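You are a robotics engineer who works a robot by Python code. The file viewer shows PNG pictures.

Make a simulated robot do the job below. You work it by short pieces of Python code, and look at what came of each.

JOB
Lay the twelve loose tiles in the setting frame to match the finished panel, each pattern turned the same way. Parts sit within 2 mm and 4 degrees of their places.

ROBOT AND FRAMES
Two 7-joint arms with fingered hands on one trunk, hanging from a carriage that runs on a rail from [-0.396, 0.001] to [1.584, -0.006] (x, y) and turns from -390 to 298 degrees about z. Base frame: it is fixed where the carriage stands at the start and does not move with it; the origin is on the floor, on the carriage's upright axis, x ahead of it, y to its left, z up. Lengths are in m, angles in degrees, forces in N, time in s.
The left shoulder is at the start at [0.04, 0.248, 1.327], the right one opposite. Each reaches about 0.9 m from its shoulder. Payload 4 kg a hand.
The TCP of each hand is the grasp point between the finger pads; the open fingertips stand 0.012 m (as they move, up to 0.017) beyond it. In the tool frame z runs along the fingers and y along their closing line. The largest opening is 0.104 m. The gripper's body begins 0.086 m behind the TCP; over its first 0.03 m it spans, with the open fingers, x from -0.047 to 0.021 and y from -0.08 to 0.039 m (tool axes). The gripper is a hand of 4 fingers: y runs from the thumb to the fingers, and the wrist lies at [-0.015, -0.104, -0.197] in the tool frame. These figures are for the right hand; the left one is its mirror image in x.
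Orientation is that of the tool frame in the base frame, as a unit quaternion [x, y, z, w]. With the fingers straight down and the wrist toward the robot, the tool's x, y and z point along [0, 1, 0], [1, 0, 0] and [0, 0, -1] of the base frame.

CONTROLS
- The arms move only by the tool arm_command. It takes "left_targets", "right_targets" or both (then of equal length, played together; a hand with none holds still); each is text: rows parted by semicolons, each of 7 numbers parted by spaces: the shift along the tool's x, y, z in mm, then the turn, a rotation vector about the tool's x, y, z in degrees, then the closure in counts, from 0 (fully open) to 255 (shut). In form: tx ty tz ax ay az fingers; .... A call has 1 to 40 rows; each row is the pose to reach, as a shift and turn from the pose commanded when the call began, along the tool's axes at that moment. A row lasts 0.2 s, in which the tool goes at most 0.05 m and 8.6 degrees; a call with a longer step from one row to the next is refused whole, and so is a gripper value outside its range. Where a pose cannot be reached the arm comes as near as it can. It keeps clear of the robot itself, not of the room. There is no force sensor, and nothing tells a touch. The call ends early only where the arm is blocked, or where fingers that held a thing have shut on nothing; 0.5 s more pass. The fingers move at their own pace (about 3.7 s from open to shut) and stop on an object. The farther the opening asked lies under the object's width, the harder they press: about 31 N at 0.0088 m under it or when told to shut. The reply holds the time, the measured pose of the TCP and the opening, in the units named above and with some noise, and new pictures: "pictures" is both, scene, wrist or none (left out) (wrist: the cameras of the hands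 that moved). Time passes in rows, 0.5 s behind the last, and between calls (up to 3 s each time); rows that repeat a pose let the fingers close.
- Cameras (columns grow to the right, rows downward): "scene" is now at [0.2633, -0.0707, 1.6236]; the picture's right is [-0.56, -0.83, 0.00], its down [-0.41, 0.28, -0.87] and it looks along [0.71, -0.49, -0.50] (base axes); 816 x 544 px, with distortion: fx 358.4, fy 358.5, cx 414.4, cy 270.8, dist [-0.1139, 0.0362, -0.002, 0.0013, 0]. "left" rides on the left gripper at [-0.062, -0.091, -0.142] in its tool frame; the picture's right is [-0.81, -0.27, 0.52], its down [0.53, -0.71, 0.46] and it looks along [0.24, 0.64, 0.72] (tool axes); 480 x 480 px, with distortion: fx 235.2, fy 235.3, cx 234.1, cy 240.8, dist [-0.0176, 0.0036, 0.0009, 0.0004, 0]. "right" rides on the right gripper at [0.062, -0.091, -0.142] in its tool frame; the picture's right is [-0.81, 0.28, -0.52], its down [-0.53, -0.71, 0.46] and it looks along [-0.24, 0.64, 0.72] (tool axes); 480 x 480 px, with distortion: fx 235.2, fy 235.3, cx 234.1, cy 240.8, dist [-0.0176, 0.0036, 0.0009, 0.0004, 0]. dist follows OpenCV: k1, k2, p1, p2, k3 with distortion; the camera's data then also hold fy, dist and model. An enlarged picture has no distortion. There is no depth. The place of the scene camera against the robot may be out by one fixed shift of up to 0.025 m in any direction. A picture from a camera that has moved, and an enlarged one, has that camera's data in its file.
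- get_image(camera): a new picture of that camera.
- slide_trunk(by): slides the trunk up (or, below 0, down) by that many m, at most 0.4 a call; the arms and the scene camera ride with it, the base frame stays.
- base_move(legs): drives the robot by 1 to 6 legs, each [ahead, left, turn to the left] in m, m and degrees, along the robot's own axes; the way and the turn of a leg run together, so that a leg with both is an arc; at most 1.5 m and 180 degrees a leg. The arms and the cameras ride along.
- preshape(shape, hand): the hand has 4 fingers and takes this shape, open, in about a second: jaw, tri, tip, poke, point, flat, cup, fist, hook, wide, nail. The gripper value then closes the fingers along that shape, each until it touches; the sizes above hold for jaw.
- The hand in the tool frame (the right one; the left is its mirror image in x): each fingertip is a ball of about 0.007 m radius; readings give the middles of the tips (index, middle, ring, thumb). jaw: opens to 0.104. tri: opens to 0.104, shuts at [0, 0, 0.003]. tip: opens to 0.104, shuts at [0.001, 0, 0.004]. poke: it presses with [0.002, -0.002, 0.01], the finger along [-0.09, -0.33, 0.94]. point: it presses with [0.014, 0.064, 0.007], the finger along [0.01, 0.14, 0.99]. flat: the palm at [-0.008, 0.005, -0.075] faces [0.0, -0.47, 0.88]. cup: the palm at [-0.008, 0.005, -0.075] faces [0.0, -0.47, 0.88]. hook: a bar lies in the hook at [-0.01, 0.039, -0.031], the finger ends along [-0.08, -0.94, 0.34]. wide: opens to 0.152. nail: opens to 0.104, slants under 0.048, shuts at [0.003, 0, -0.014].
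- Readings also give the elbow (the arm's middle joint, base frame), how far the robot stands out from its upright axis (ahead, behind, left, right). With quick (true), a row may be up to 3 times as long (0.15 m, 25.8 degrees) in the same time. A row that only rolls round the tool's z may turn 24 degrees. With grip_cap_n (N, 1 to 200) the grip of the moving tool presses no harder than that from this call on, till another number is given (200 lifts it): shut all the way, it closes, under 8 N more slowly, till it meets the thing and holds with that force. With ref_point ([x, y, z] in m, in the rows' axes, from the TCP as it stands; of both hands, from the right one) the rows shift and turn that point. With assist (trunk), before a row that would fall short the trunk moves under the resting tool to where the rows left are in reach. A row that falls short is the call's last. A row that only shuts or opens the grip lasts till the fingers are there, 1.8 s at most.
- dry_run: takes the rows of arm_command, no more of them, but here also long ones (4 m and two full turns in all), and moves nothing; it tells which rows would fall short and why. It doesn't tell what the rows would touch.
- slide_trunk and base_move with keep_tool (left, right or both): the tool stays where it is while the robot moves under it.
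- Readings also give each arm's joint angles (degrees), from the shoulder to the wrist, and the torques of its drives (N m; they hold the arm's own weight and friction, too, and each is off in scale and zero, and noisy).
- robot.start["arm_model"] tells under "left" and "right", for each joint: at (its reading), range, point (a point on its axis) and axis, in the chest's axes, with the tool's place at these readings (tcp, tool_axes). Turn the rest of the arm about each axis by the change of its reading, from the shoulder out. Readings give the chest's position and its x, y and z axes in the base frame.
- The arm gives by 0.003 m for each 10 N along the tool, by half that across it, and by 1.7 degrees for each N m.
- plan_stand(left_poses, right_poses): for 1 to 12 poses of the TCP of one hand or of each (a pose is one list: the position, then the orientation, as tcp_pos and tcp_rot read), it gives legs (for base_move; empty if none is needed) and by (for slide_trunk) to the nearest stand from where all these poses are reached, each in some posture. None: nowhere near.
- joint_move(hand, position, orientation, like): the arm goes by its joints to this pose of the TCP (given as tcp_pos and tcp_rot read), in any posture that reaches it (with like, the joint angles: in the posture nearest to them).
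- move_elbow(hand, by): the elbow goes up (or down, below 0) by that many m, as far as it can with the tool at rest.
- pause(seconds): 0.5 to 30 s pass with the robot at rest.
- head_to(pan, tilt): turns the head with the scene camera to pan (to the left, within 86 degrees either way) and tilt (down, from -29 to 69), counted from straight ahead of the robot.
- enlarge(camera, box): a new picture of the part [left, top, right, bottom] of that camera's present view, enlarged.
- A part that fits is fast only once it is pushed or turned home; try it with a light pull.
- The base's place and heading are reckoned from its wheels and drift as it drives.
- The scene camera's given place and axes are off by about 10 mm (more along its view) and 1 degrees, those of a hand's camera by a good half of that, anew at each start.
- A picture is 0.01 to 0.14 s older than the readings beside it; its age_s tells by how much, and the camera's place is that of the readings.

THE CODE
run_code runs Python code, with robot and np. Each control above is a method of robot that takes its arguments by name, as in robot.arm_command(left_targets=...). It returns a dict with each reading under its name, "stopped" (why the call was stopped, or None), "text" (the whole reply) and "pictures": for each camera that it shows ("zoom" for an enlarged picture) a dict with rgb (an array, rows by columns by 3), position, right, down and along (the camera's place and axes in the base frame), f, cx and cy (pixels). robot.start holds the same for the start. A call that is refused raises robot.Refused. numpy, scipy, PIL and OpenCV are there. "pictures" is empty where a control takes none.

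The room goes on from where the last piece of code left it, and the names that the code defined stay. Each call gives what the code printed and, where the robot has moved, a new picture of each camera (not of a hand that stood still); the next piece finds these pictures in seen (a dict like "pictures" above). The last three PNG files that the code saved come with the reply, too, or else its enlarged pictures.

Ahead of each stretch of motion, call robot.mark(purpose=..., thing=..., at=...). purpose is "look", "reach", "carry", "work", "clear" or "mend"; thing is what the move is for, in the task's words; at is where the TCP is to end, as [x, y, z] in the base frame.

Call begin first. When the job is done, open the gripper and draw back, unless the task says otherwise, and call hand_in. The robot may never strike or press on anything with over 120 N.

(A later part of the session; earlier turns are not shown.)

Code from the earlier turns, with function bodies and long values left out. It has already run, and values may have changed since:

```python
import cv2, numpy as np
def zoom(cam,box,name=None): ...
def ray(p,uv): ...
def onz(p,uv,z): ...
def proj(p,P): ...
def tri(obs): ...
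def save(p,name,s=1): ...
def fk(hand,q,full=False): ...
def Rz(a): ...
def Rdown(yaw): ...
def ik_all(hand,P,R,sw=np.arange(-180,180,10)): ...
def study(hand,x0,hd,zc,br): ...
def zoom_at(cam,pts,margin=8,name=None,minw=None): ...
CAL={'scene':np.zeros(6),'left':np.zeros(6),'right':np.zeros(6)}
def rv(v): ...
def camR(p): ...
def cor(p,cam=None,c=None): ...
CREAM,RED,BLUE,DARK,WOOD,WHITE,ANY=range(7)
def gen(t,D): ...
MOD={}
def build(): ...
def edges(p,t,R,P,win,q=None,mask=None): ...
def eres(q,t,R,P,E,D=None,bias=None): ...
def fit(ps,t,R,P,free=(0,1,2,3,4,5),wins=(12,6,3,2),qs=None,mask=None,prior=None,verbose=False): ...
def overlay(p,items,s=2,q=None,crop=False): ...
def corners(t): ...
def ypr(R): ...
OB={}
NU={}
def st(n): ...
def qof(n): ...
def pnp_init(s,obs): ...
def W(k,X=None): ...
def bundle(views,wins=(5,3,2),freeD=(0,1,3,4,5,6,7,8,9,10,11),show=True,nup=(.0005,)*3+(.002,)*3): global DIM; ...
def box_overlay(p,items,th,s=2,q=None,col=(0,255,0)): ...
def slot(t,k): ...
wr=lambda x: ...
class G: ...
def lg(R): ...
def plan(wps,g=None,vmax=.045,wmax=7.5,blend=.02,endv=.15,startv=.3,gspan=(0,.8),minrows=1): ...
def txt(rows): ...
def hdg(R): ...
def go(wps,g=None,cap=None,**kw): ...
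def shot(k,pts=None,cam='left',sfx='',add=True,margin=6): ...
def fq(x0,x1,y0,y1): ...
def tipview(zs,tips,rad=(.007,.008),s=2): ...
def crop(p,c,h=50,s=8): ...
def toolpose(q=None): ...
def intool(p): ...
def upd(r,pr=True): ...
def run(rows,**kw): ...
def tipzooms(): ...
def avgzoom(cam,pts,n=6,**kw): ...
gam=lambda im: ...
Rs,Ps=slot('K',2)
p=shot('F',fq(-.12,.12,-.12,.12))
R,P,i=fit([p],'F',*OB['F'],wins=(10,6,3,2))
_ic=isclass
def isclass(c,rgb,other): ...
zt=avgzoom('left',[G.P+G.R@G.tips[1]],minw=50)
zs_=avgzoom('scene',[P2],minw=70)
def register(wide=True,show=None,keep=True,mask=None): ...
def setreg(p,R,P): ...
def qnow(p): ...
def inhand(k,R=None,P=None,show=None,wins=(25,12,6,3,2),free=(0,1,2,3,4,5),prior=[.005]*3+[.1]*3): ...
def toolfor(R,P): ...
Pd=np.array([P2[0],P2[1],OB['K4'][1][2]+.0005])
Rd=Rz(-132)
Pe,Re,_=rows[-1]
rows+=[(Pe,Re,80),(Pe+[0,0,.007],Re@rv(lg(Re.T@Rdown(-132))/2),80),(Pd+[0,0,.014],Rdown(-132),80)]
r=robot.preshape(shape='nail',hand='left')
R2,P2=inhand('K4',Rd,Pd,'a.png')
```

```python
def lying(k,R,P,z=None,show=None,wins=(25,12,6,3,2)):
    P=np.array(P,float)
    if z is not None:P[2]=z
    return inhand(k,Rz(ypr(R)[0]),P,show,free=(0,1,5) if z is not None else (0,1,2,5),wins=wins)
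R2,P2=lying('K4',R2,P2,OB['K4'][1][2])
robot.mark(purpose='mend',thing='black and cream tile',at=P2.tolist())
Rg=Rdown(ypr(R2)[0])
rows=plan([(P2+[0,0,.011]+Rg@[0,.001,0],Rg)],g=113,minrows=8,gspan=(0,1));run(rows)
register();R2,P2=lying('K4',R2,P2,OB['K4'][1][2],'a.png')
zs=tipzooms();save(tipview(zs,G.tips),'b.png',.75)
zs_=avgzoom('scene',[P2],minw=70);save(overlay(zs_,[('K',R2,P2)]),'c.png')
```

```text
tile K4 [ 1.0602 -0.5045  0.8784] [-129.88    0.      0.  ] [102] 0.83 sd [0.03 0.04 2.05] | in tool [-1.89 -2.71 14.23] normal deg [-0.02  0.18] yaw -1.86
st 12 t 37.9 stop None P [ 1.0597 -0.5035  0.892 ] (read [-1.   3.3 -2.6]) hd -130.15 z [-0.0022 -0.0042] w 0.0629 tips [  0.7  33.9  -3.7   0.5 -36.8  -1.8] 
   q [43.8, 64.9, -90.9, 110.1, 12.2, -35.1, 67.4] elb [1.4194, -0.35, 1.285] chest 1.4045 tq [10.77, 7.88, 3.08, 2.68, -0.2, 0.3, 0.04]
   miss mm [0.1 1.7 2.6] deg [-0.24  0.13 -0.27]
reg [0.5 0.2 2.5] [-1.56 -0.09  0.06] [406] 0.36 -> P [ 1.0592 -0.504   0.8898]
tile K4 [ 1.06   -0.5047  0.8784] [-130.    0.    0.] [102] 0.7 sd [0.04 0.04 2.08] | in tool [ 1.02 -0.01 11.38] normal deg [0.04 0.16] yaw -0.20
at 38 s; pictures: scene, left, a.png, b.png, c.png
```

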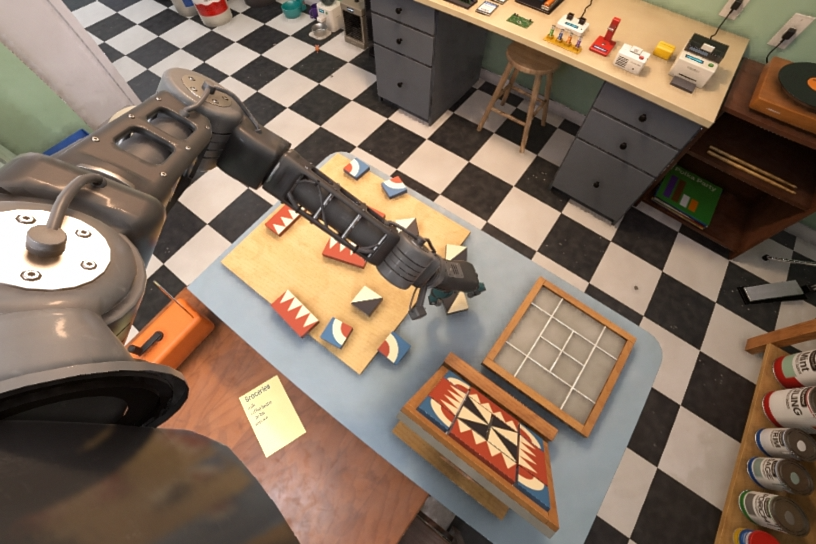

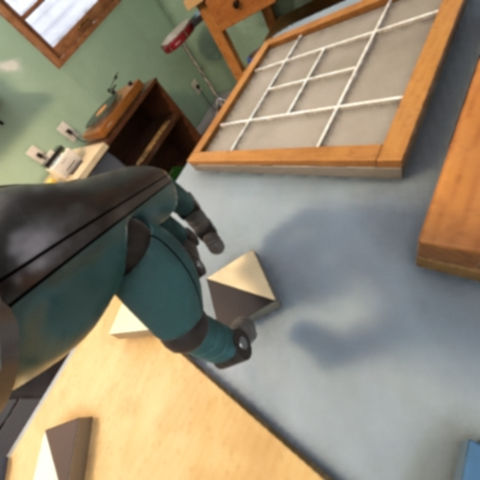

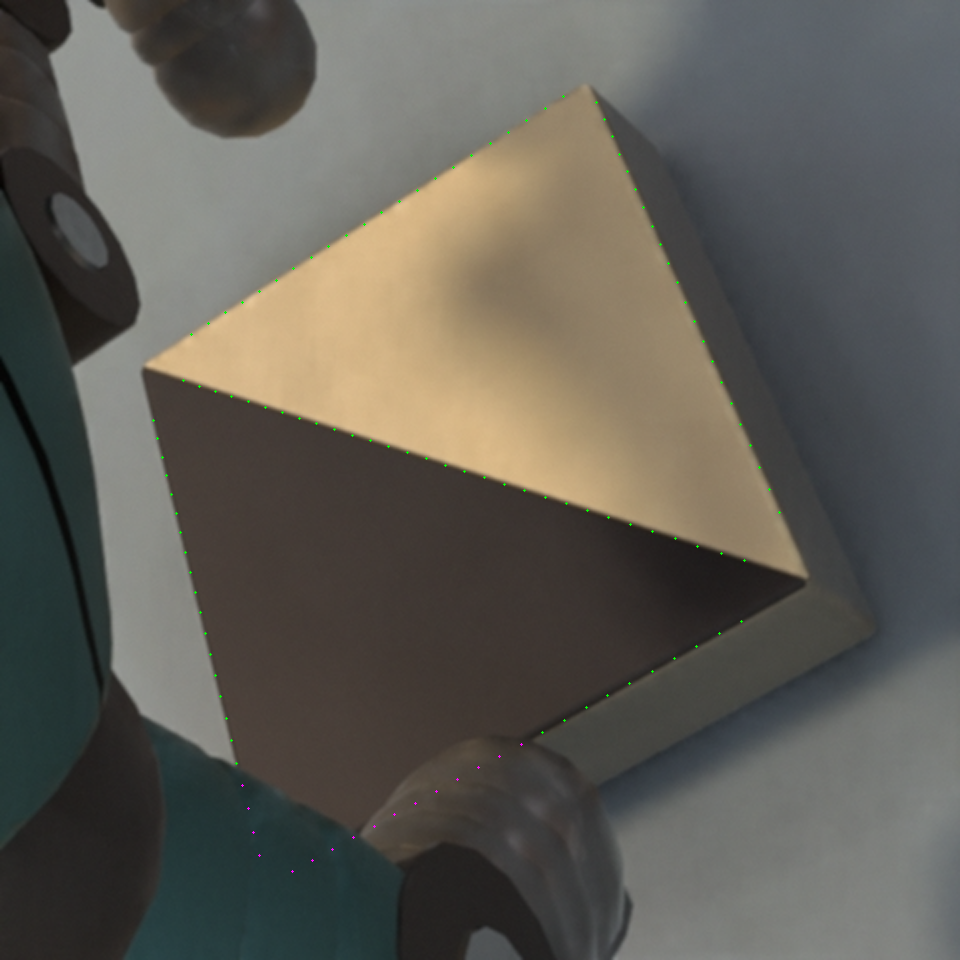

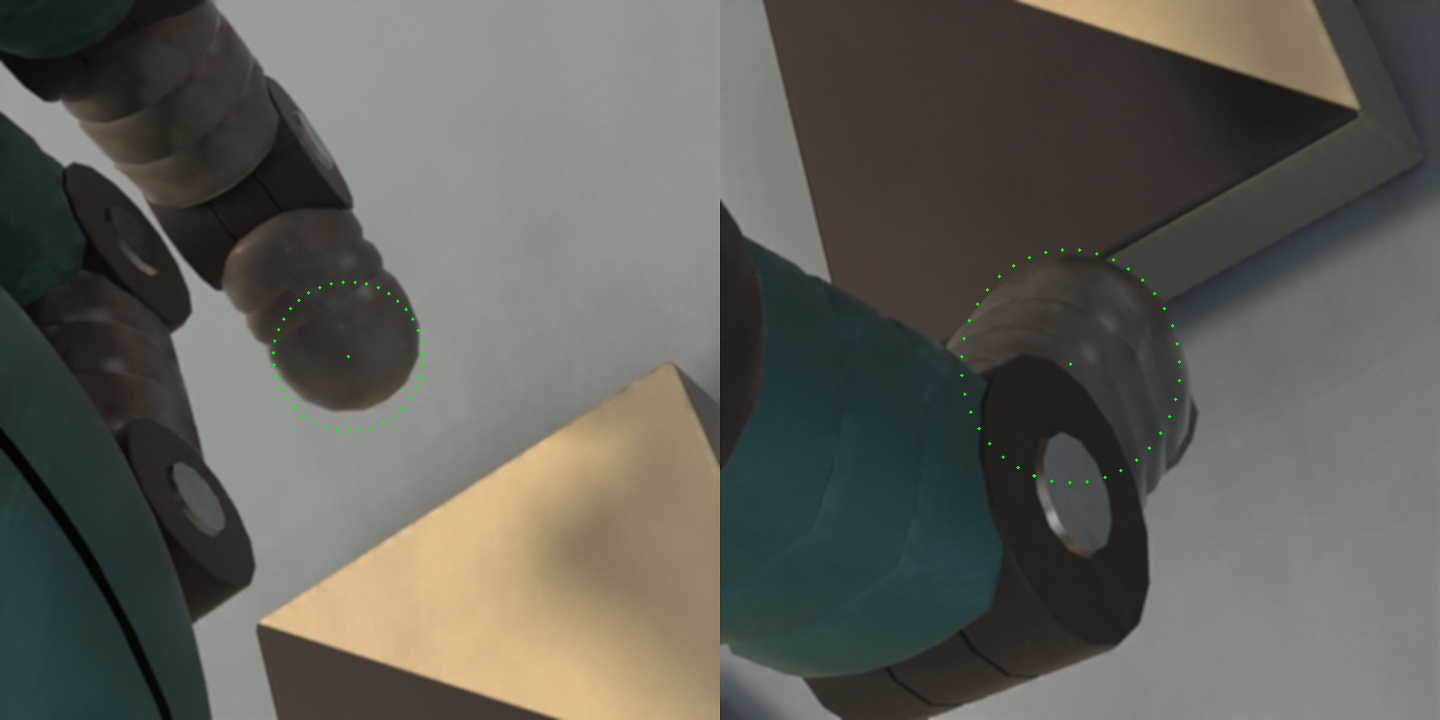

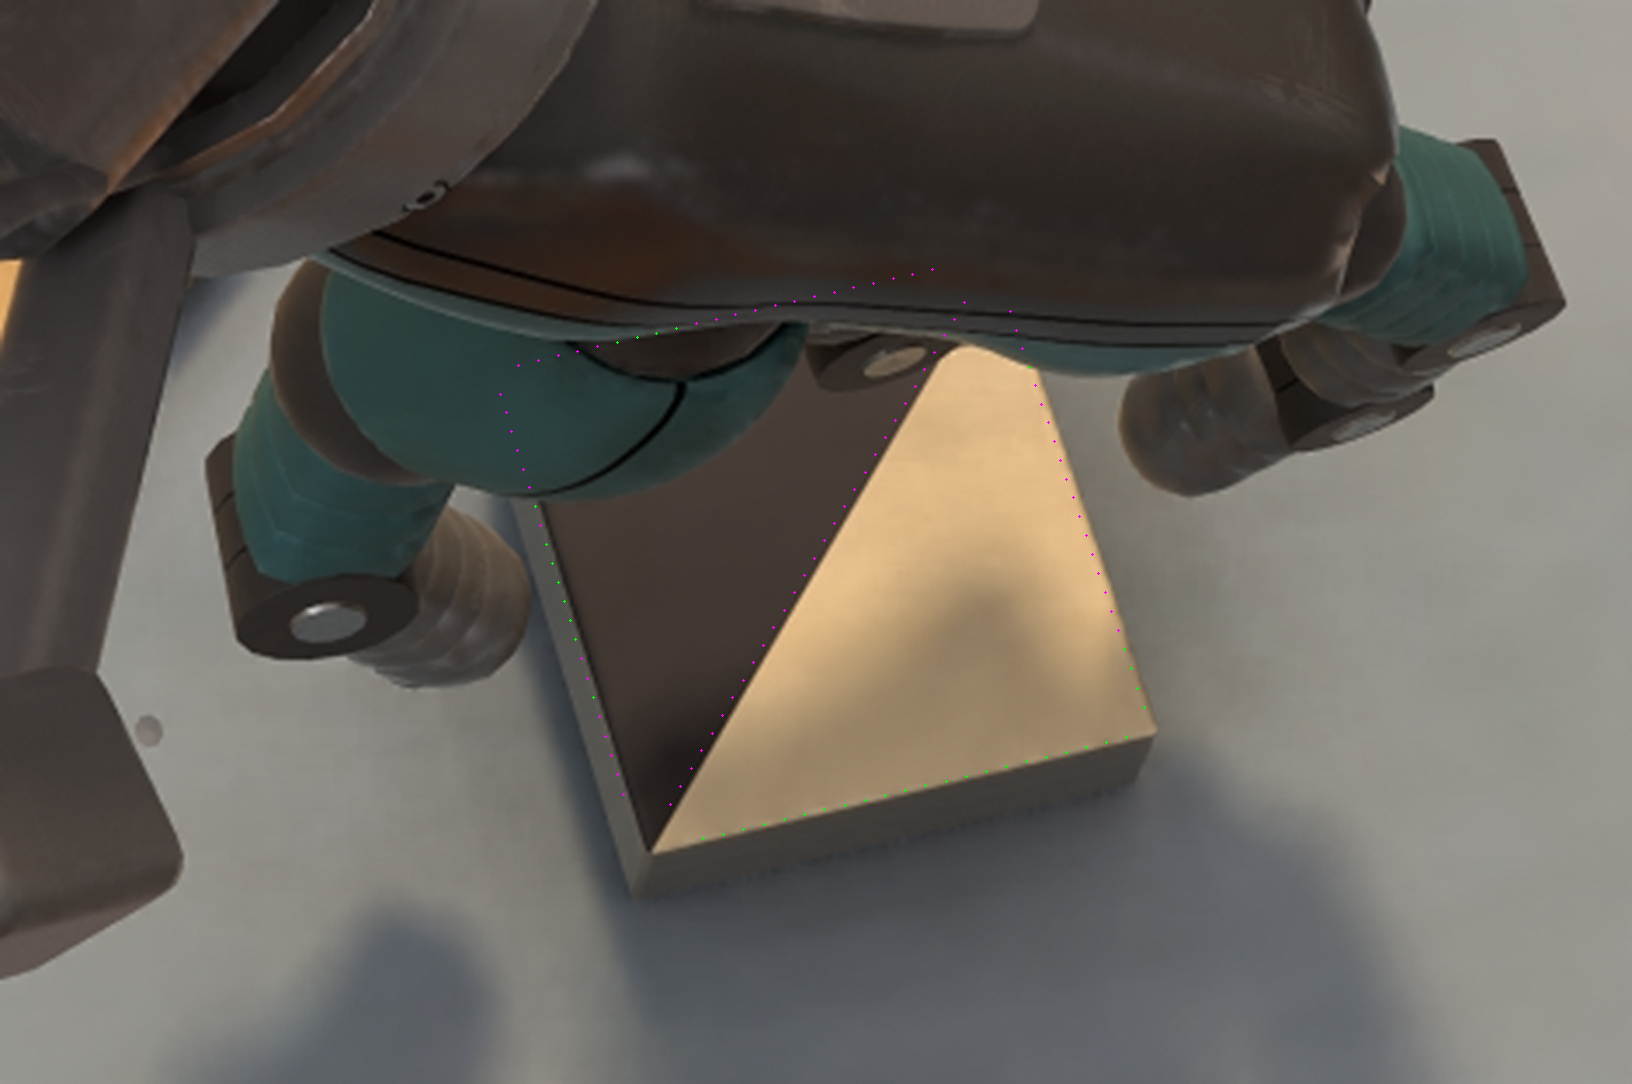

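```python
zs=tipzooms();save(tipview(zs,G.tips),'b.png',.75)
zs_=avgzoom('scene',[P2],minw=70);save(gam(zs_['rgb']),'c.png',1.5)
```

```text
at 38 s; pictures: b.png, c.png
```

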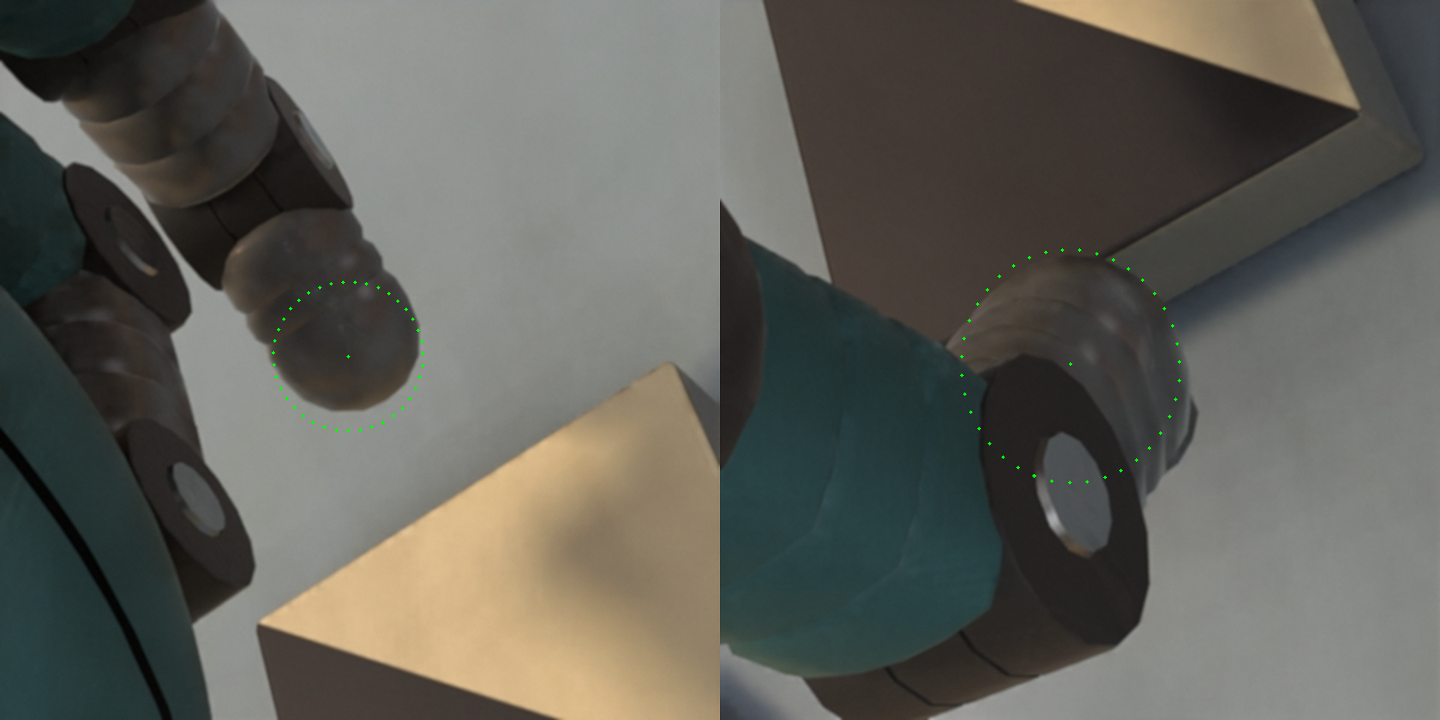

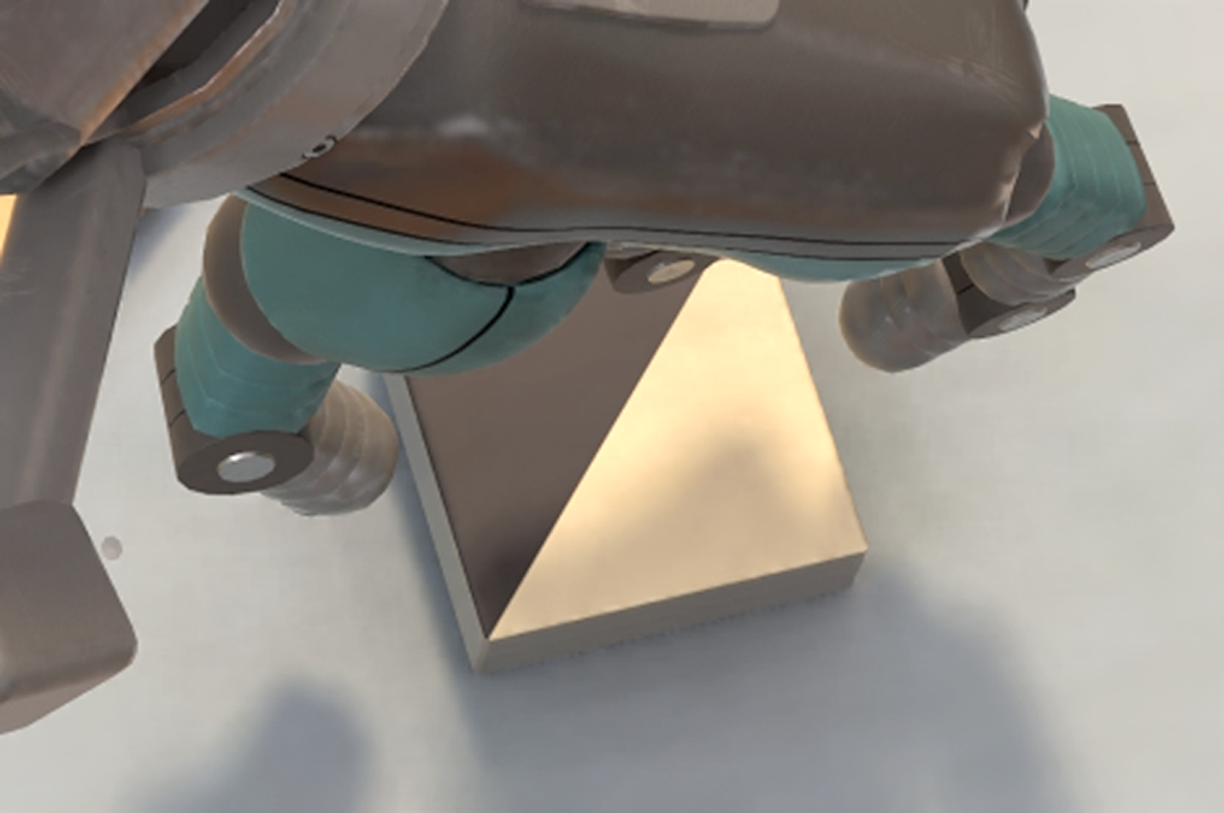

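```python
Pg=P2+[0,0,.0003]+Rg@[-.0003,.001,0]
rows=plan([(Pg,Rg)],vmax=.012)+[(Pg,Rg,255)];run(rows,grip_cap_n=10)
register();R2,P2=inhand('K4',R2,P2,'a.png')
zs=tipzooms();save(tipview(zs,G.tips),'b.png',.75)
zs_=avgzoom('scene',[P2],minw=70);save(gam(zs_['rgb']),'c.png',1.5)
```

```text
st 13 t 41.5 stop None P [ 1.0607 -0.5062  0.8803] (read [-1.6  5.4 -1.6]) hd -129.76 z [0.0059 0.0019] w 0.0001 tips [ -4.2   5.8 -12.8  -1.9  -7.  -14.2] 
   q [43.0, 63.6, -90.8, 108.2, 11.8, -34.9, 67.8] elb [1.4115, -0.3516, 1.2803] chest 1.4045 tq [11.1, 7.57, 2.99, 2.46, -0.16, 0.27, 0.08]
   miss mm [ 1.6 -1.   1.6] deg [ 0.11 -0.34  0.12]
reg [ 0.3 -0.8  1.8] [-1.7  -0.04  0.05] [363] 0.34 -> P [ 1.0603 -0.5051  0.8788]
tile K4 [ 1.0598 -0.5054  0.8774] [-130.     -1.19    0.12] [66] 0.58 sd [0.08 0.35 0.5  9.26 5.29 2.42] | in tool [-0.2   0.61  1.38] normal deg [-0.46 -1.35] yaw 0.32
at 41 s; pictures: scene, left, a.png, b.png, c.png
```

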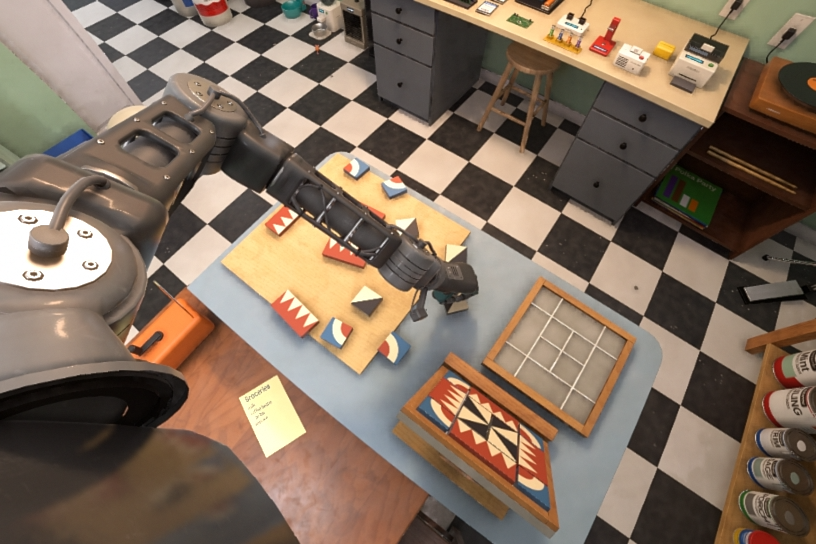

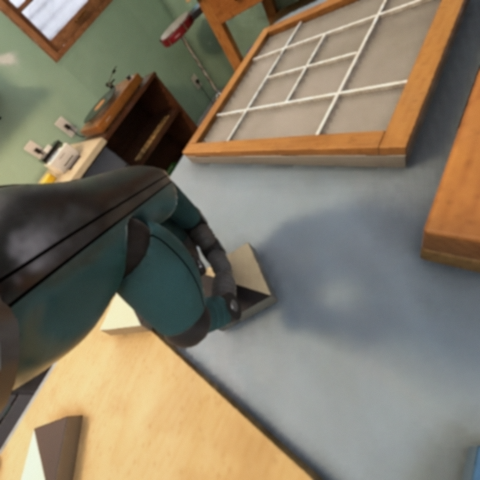

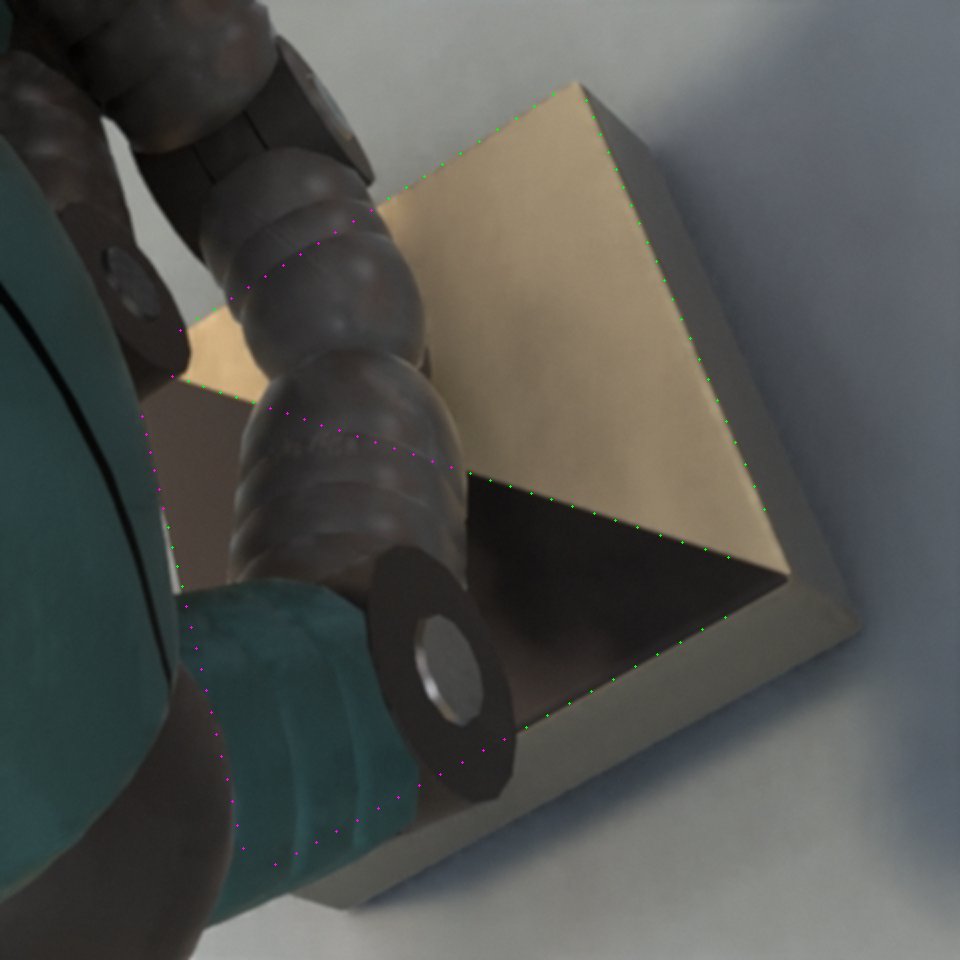

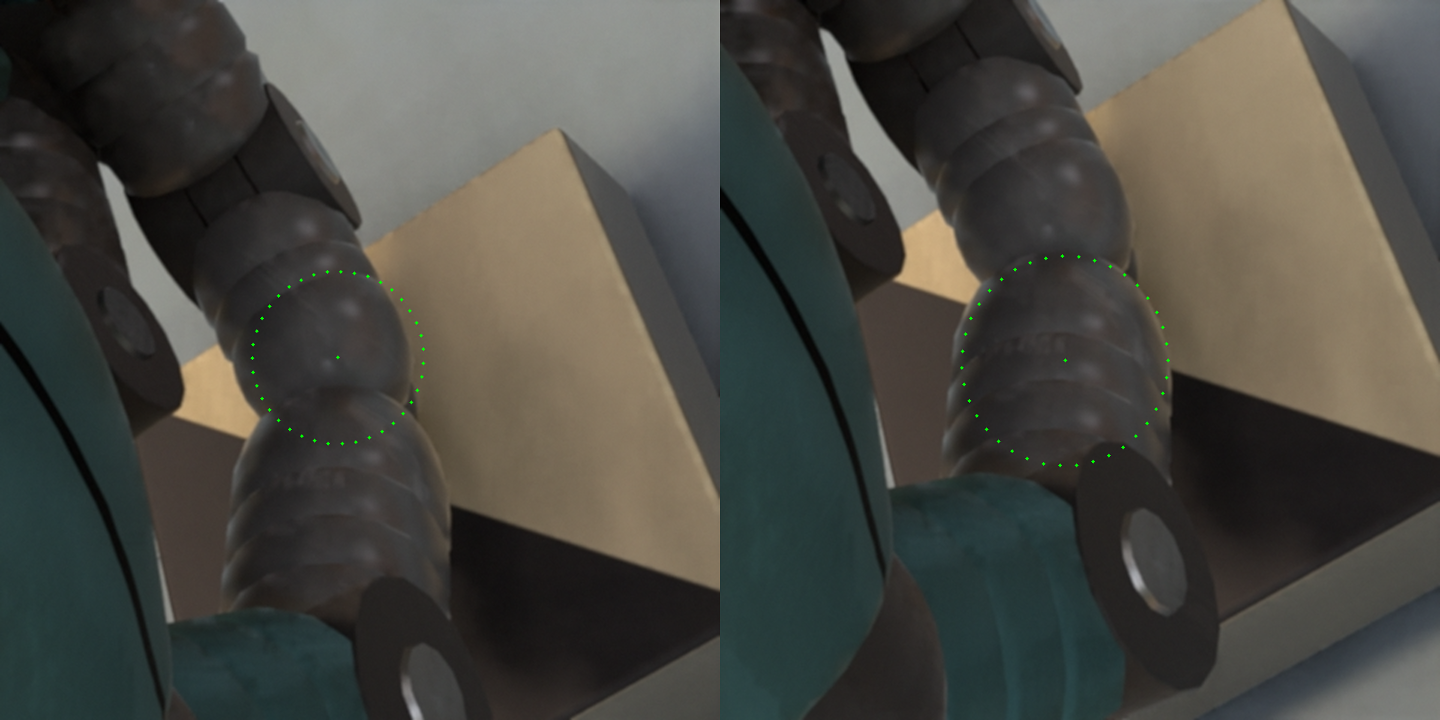

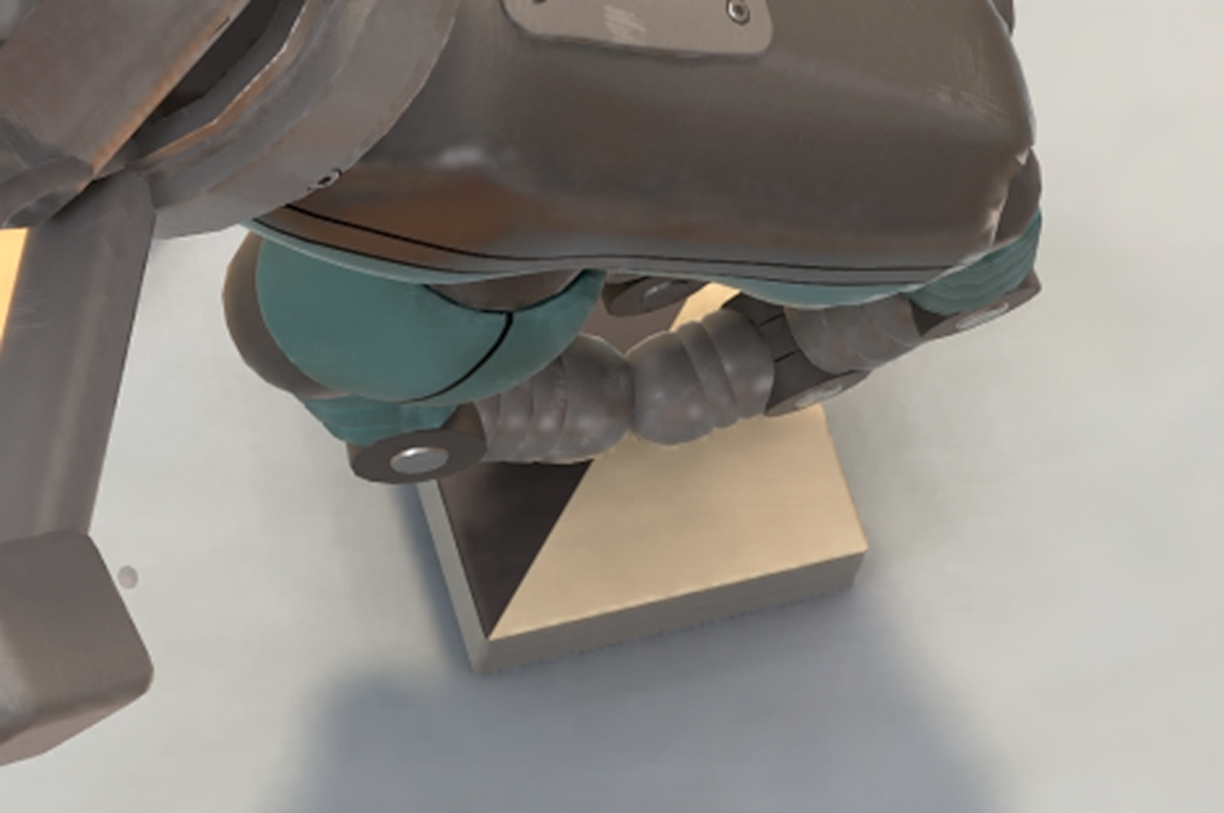

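```python
qs_=cor(zs_)
for u,v,z,tp in (((681,391),(328,345),zs[0],G.tips[0]),((575,398),(345,362),zs[1],G.tips[1])):
    X,e=tri([(qs_,np.array(u)/1.5),(qnow(z),np.array(v)/1.5)]);print((G.R.T@(X-G.P)*1000).round(1),tp*1000,e)
run([(G.P,G.R,122)])
zs=tipzooms();save(tipview(zs,G.tips),'b.png',.75)
zs_=avgzoom('scene',[P2],minw=70);save(gam(zs_['rgb']),'c.png',1.5)
```

```text
[ -5.4   4.9 -16.1] [ -4.2   5.8 -12.8] [array([-0.4, -0.9]), array([ 1.3, -0.8])]
[ -2.8  -8.1 -15.6] [ -1.9  -7.  -14.2] [array([-0.8, -1.3]), array([ 2. , -1.5])]
st 14 t 42.4 stop None P [ 1.0607 -0.5062  0.8803] (read [-1.6  5.4 -1.5]) hd -129.77 z [0.0058 0.0018] w 0.0538 tips [ -0.2  34.   -9.3  -0.4 -34.8 -10. ] 
   q [43.0, 63.6, -90.8, 108.2, 11.8, -34.9, 67.8] elb [1.4115, -0.3516, 1.2803] chest 1.4045 tq [11.18, 7.48, 3.12, 2.45, -0.15, 0.31, 0.06]
   miss mm [ 0.3 -1.1  1.5] deg [-0.04  0.06 -0.08]
at 42 s; pictures: scene, left, b.png, c.png
```

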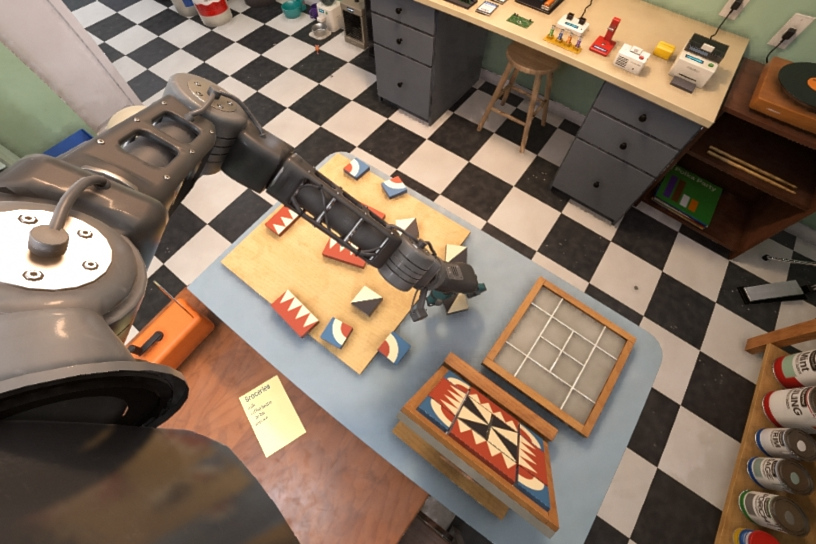

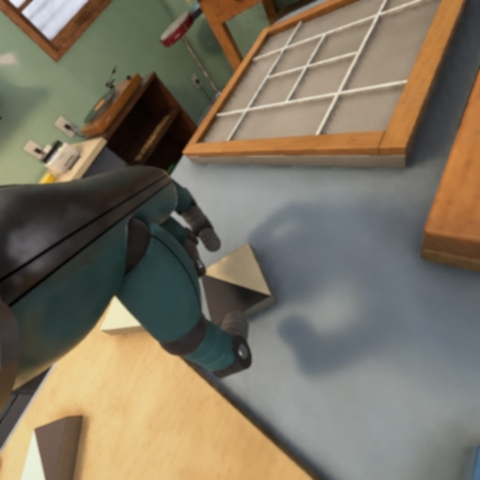

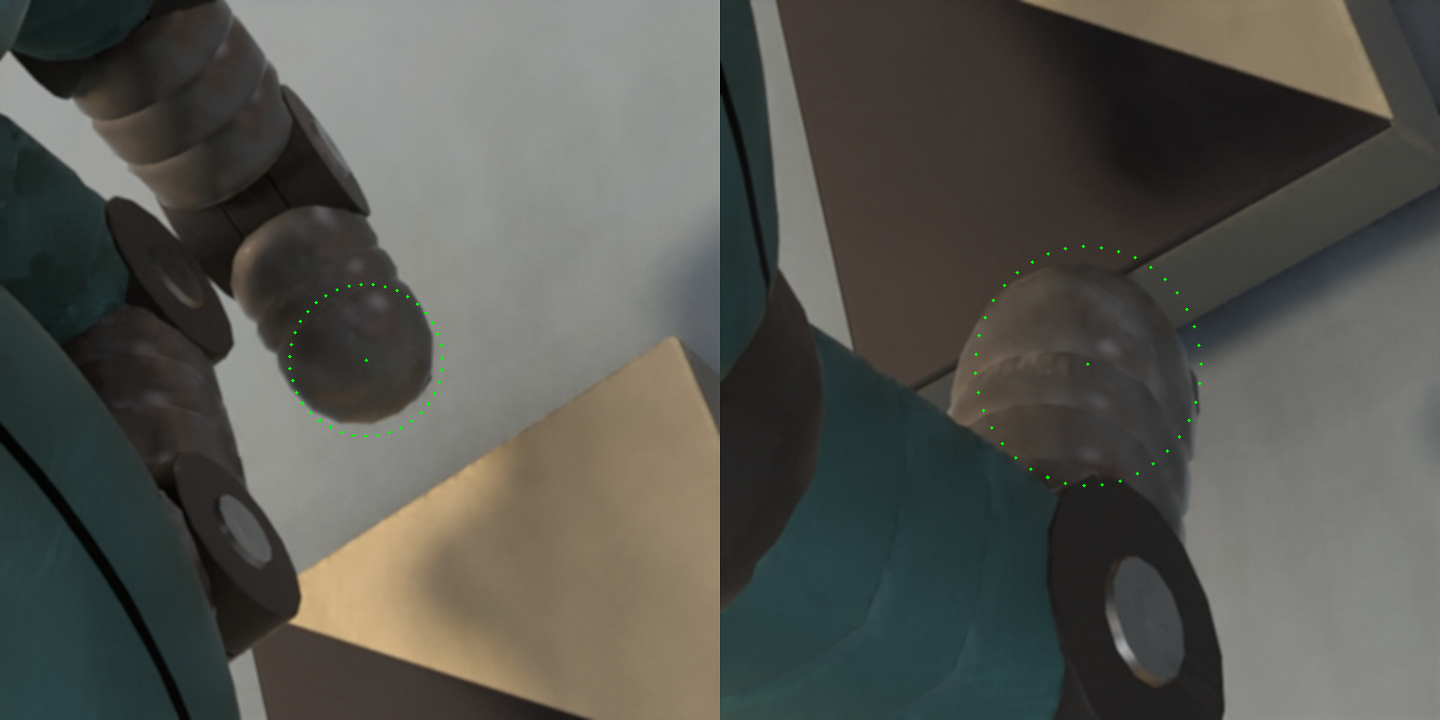

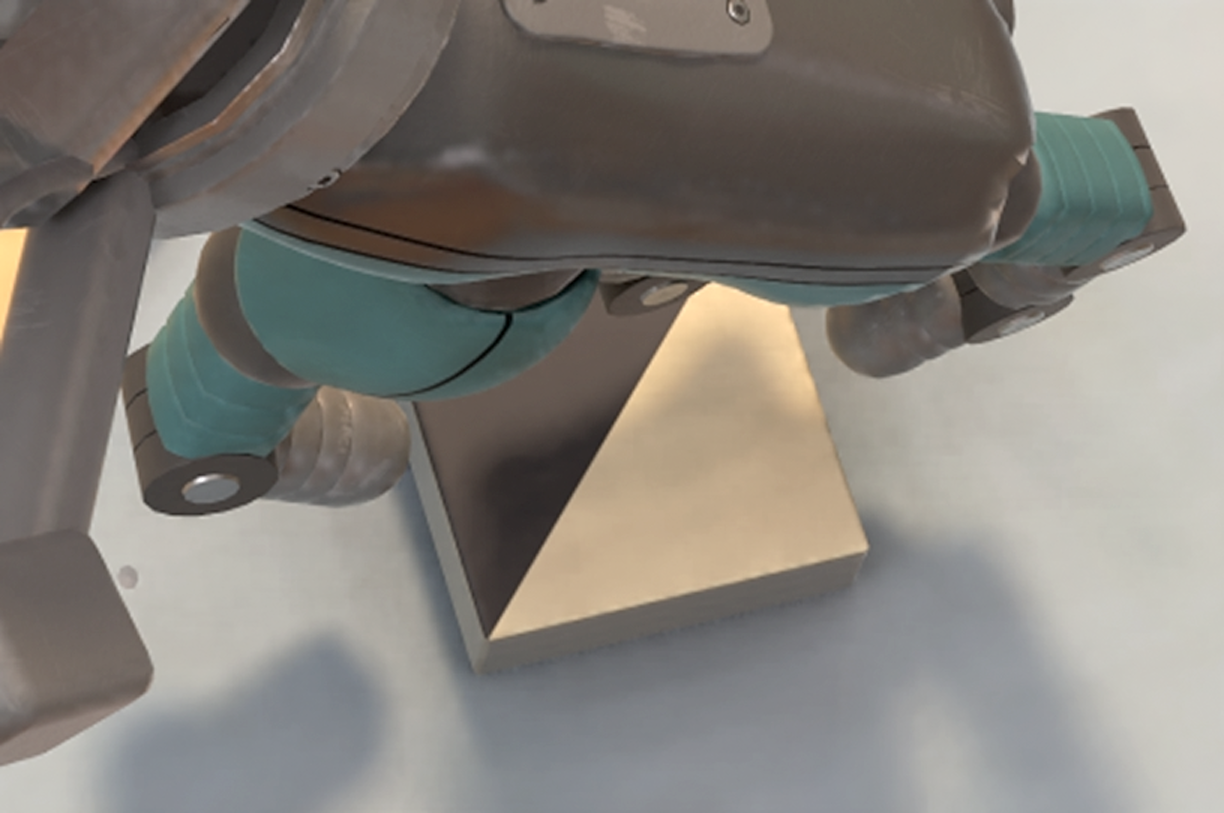

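```python
register(keep=False);P2=np.array([1.0598,-0.5052,0.8782])
Pg=P2+[0,0,-.011]+Rg@[.0008,.0008,0]
rows=plan([(Pg,Rg)],g=113,vmax=.008,gspan=(0,.1))+[(Pg,Rg,255)];run(rows,grip_cap_n=10)
register();R2,P2=inhand('K4',R2,P2,'a.png')
zs=tipzooms();save(tipview(zs,G.tips),'b.png',.75)
zs_=avgzoom('scene',[P2],minw=70);save(gam(zs_['rgb']),'c.png',1.5)
```

```text
reg [ 0.3 -0.8  1.8] [-1.7  -0.05  0.06] [368] 0.34 -> P [ 1.0603 -0.5051  0.8788]
st 15 t 45.0 stop None P [ 1.0585 -0.5075  0.869 ] (read [ 0.4  4.2 -3.1]) hd -129.74 z [ 0.0021 -0.003 ] w 0.0426 tips [ -1.   28.8 -13.6  -0.5 -29.7 -14.4] 
   q [41.5, 62.4, -90.3, 106.1, 9.7, -33.8, 69.1] elb [1.41, -0.3476, 1.2718] chest 1.4045 tq [11.5, 7.28, 2.99, 2.4, -0.09, 0.28, 0.0]
   miss mm [-1.4 -1.2  1.8] deg [-0.17 -0.12  0.14]
reg [-0.8 -1.   1.8] [-1.72 -0.07  0.01] [342] 0.38 -> P [ 1.0593 -0.5061  0.8673]
tile K4 [ 1.0604 -0.5049  0.8769] [-129.11   -0.83    0.93] [73] 0.38 sd [0.07 0.35 0.5  6.72 6.08 2.56] | in tool [ 0.17 -1.65 -9.57] normal deg [ 0.36 -1.24] yaw -0.54
at 45 s; pictures: scene, left, a.png, b.png, c.png
```

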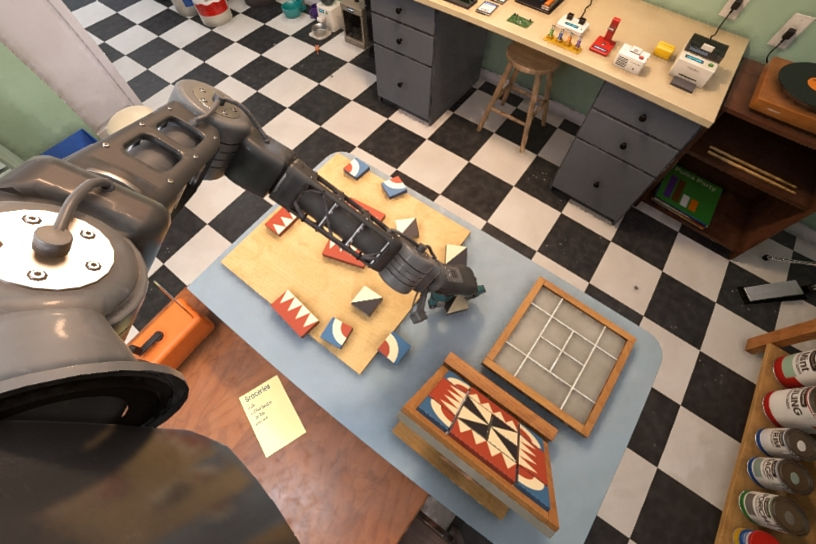

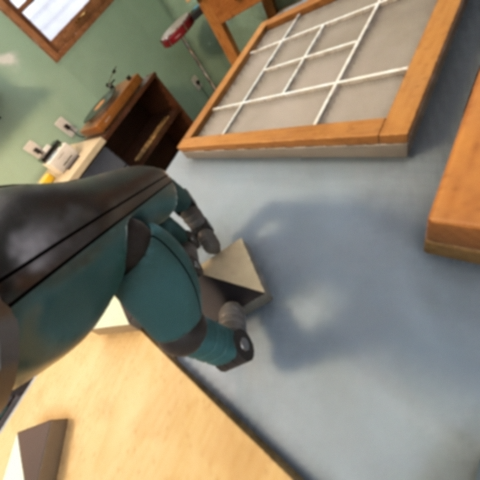

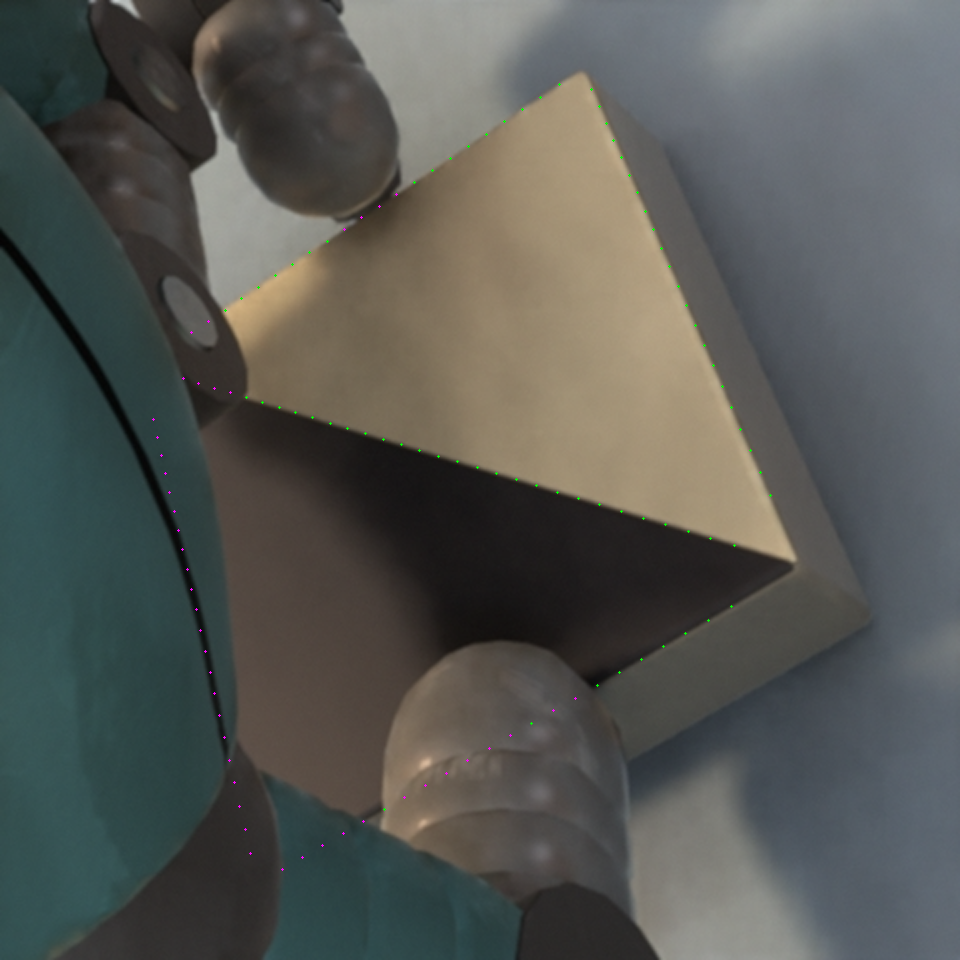

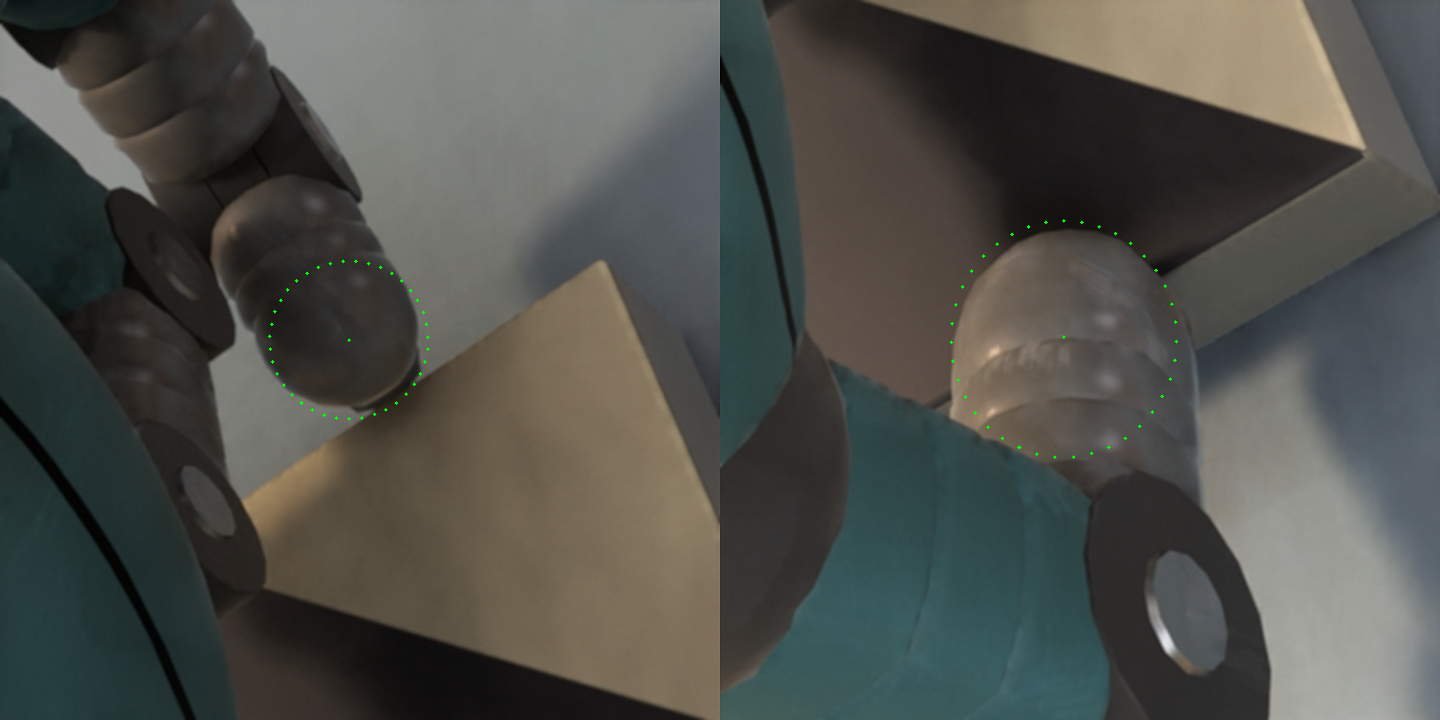

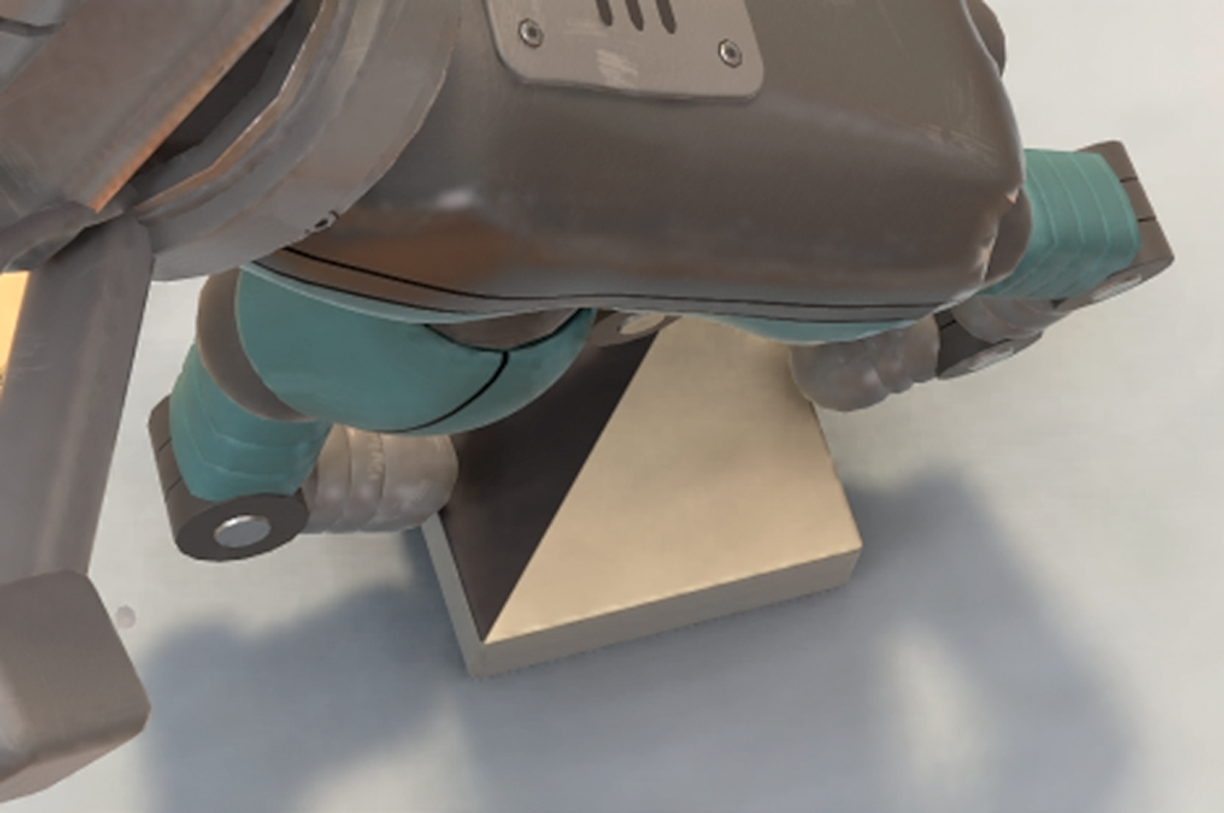

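```python
Pg=G.P+[0,0,-.0028]
rows=[(G.P,G.R,120),(Pg,G.R,120),(Pg,G.R,255)];run(rows,grip_cap_n=10)
register();R2,P2=inhand('K4',R2,P2);im1=overlay(G.hp,[],2)
go([(G.P+[0,0,.009],G.R)],vmax=.006)
register();R2,P2=inhand('K4');save(np.hstack([im1,overlay(G.hp,[('K',R2,P2)],2,qnow(G.hp))]),'a.png')
```

```text
st 16 t 47.3 stop None P [ 1.0597 -0.5051  0.8667] (read [-0.8  2.  -1.7]) hd -129.81 z [ 0.0002 -0.0031] w 0.0436 tips [ -0.7  29.6 -13.6  -0.5 -29.7 -14.4] 
   q [41.2, 62.2, -90.1, 105.8, 9.3, -33.6, 69.3] elb [1.4103, -0.3491, 1.2706] chest 1.4045 tq [11.34, 8.08, 2.77, 2.23, -0.1, 0.18, 0.06]
   miss mm [0.4 0.9 2.2] deg [-0.07  0.12 -0.17]
reg [0.4 1.4 1.2] [-1.76 -0.03  0.05] [341] 0.37 -> P [ 1.0592 -0.5059  0.8658]
tile K4 [ 1.06   -0.5057  0.8766] [-128.9    -0.86    1.1 ] [69] 0.38 sd [0.07 0.34 0.46 7.24 5.72 2.91] | in tool [  0.46  -0.7  -10.79] normal deg [ 0.45 -1.29] yaw -0.78
st 17 t 48.6 stop None P [ 1.058  -0.5064  0.8752] (read [ 1.2  3.5 -2.3]) hd -129.71 z [-0.0004 -0.0037] w 0.0434 tips [ -0.7  29.6 -13.6  -1.1 -29.3 -14.4] 
   q [41.9, 63.0, -90.1, 107.2, 10.4, -34.4, 68.5] elb [1.4119, -0.352, 1.274] chest 1.4045 tq [11.63, 7.33, 3.29, 2.53, -0.17, 0.42, 0.06]
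   miss mm [-1.2 -0.5  0.4] deg [-0.06  0.09 -0.05]
reg [-0.7 -0.5  1.8] [-1.65 -0.06  0.08] [356] 0.37 -> P [ 1.0587 -0.5058  0.8738]
tile K4 [ 1.0594 -0.5057  0.8843] [-128.66   -2.93   -1.18] [75] 0.38 sd [0.08 0.35 0.51 6.87 6.01 2.73] | in tool [  0.53  -0.56 -10.47] normal deg [-2.64 -1.43] yaw -0.96
at 49 s; pictures: scene, left, a.png
```

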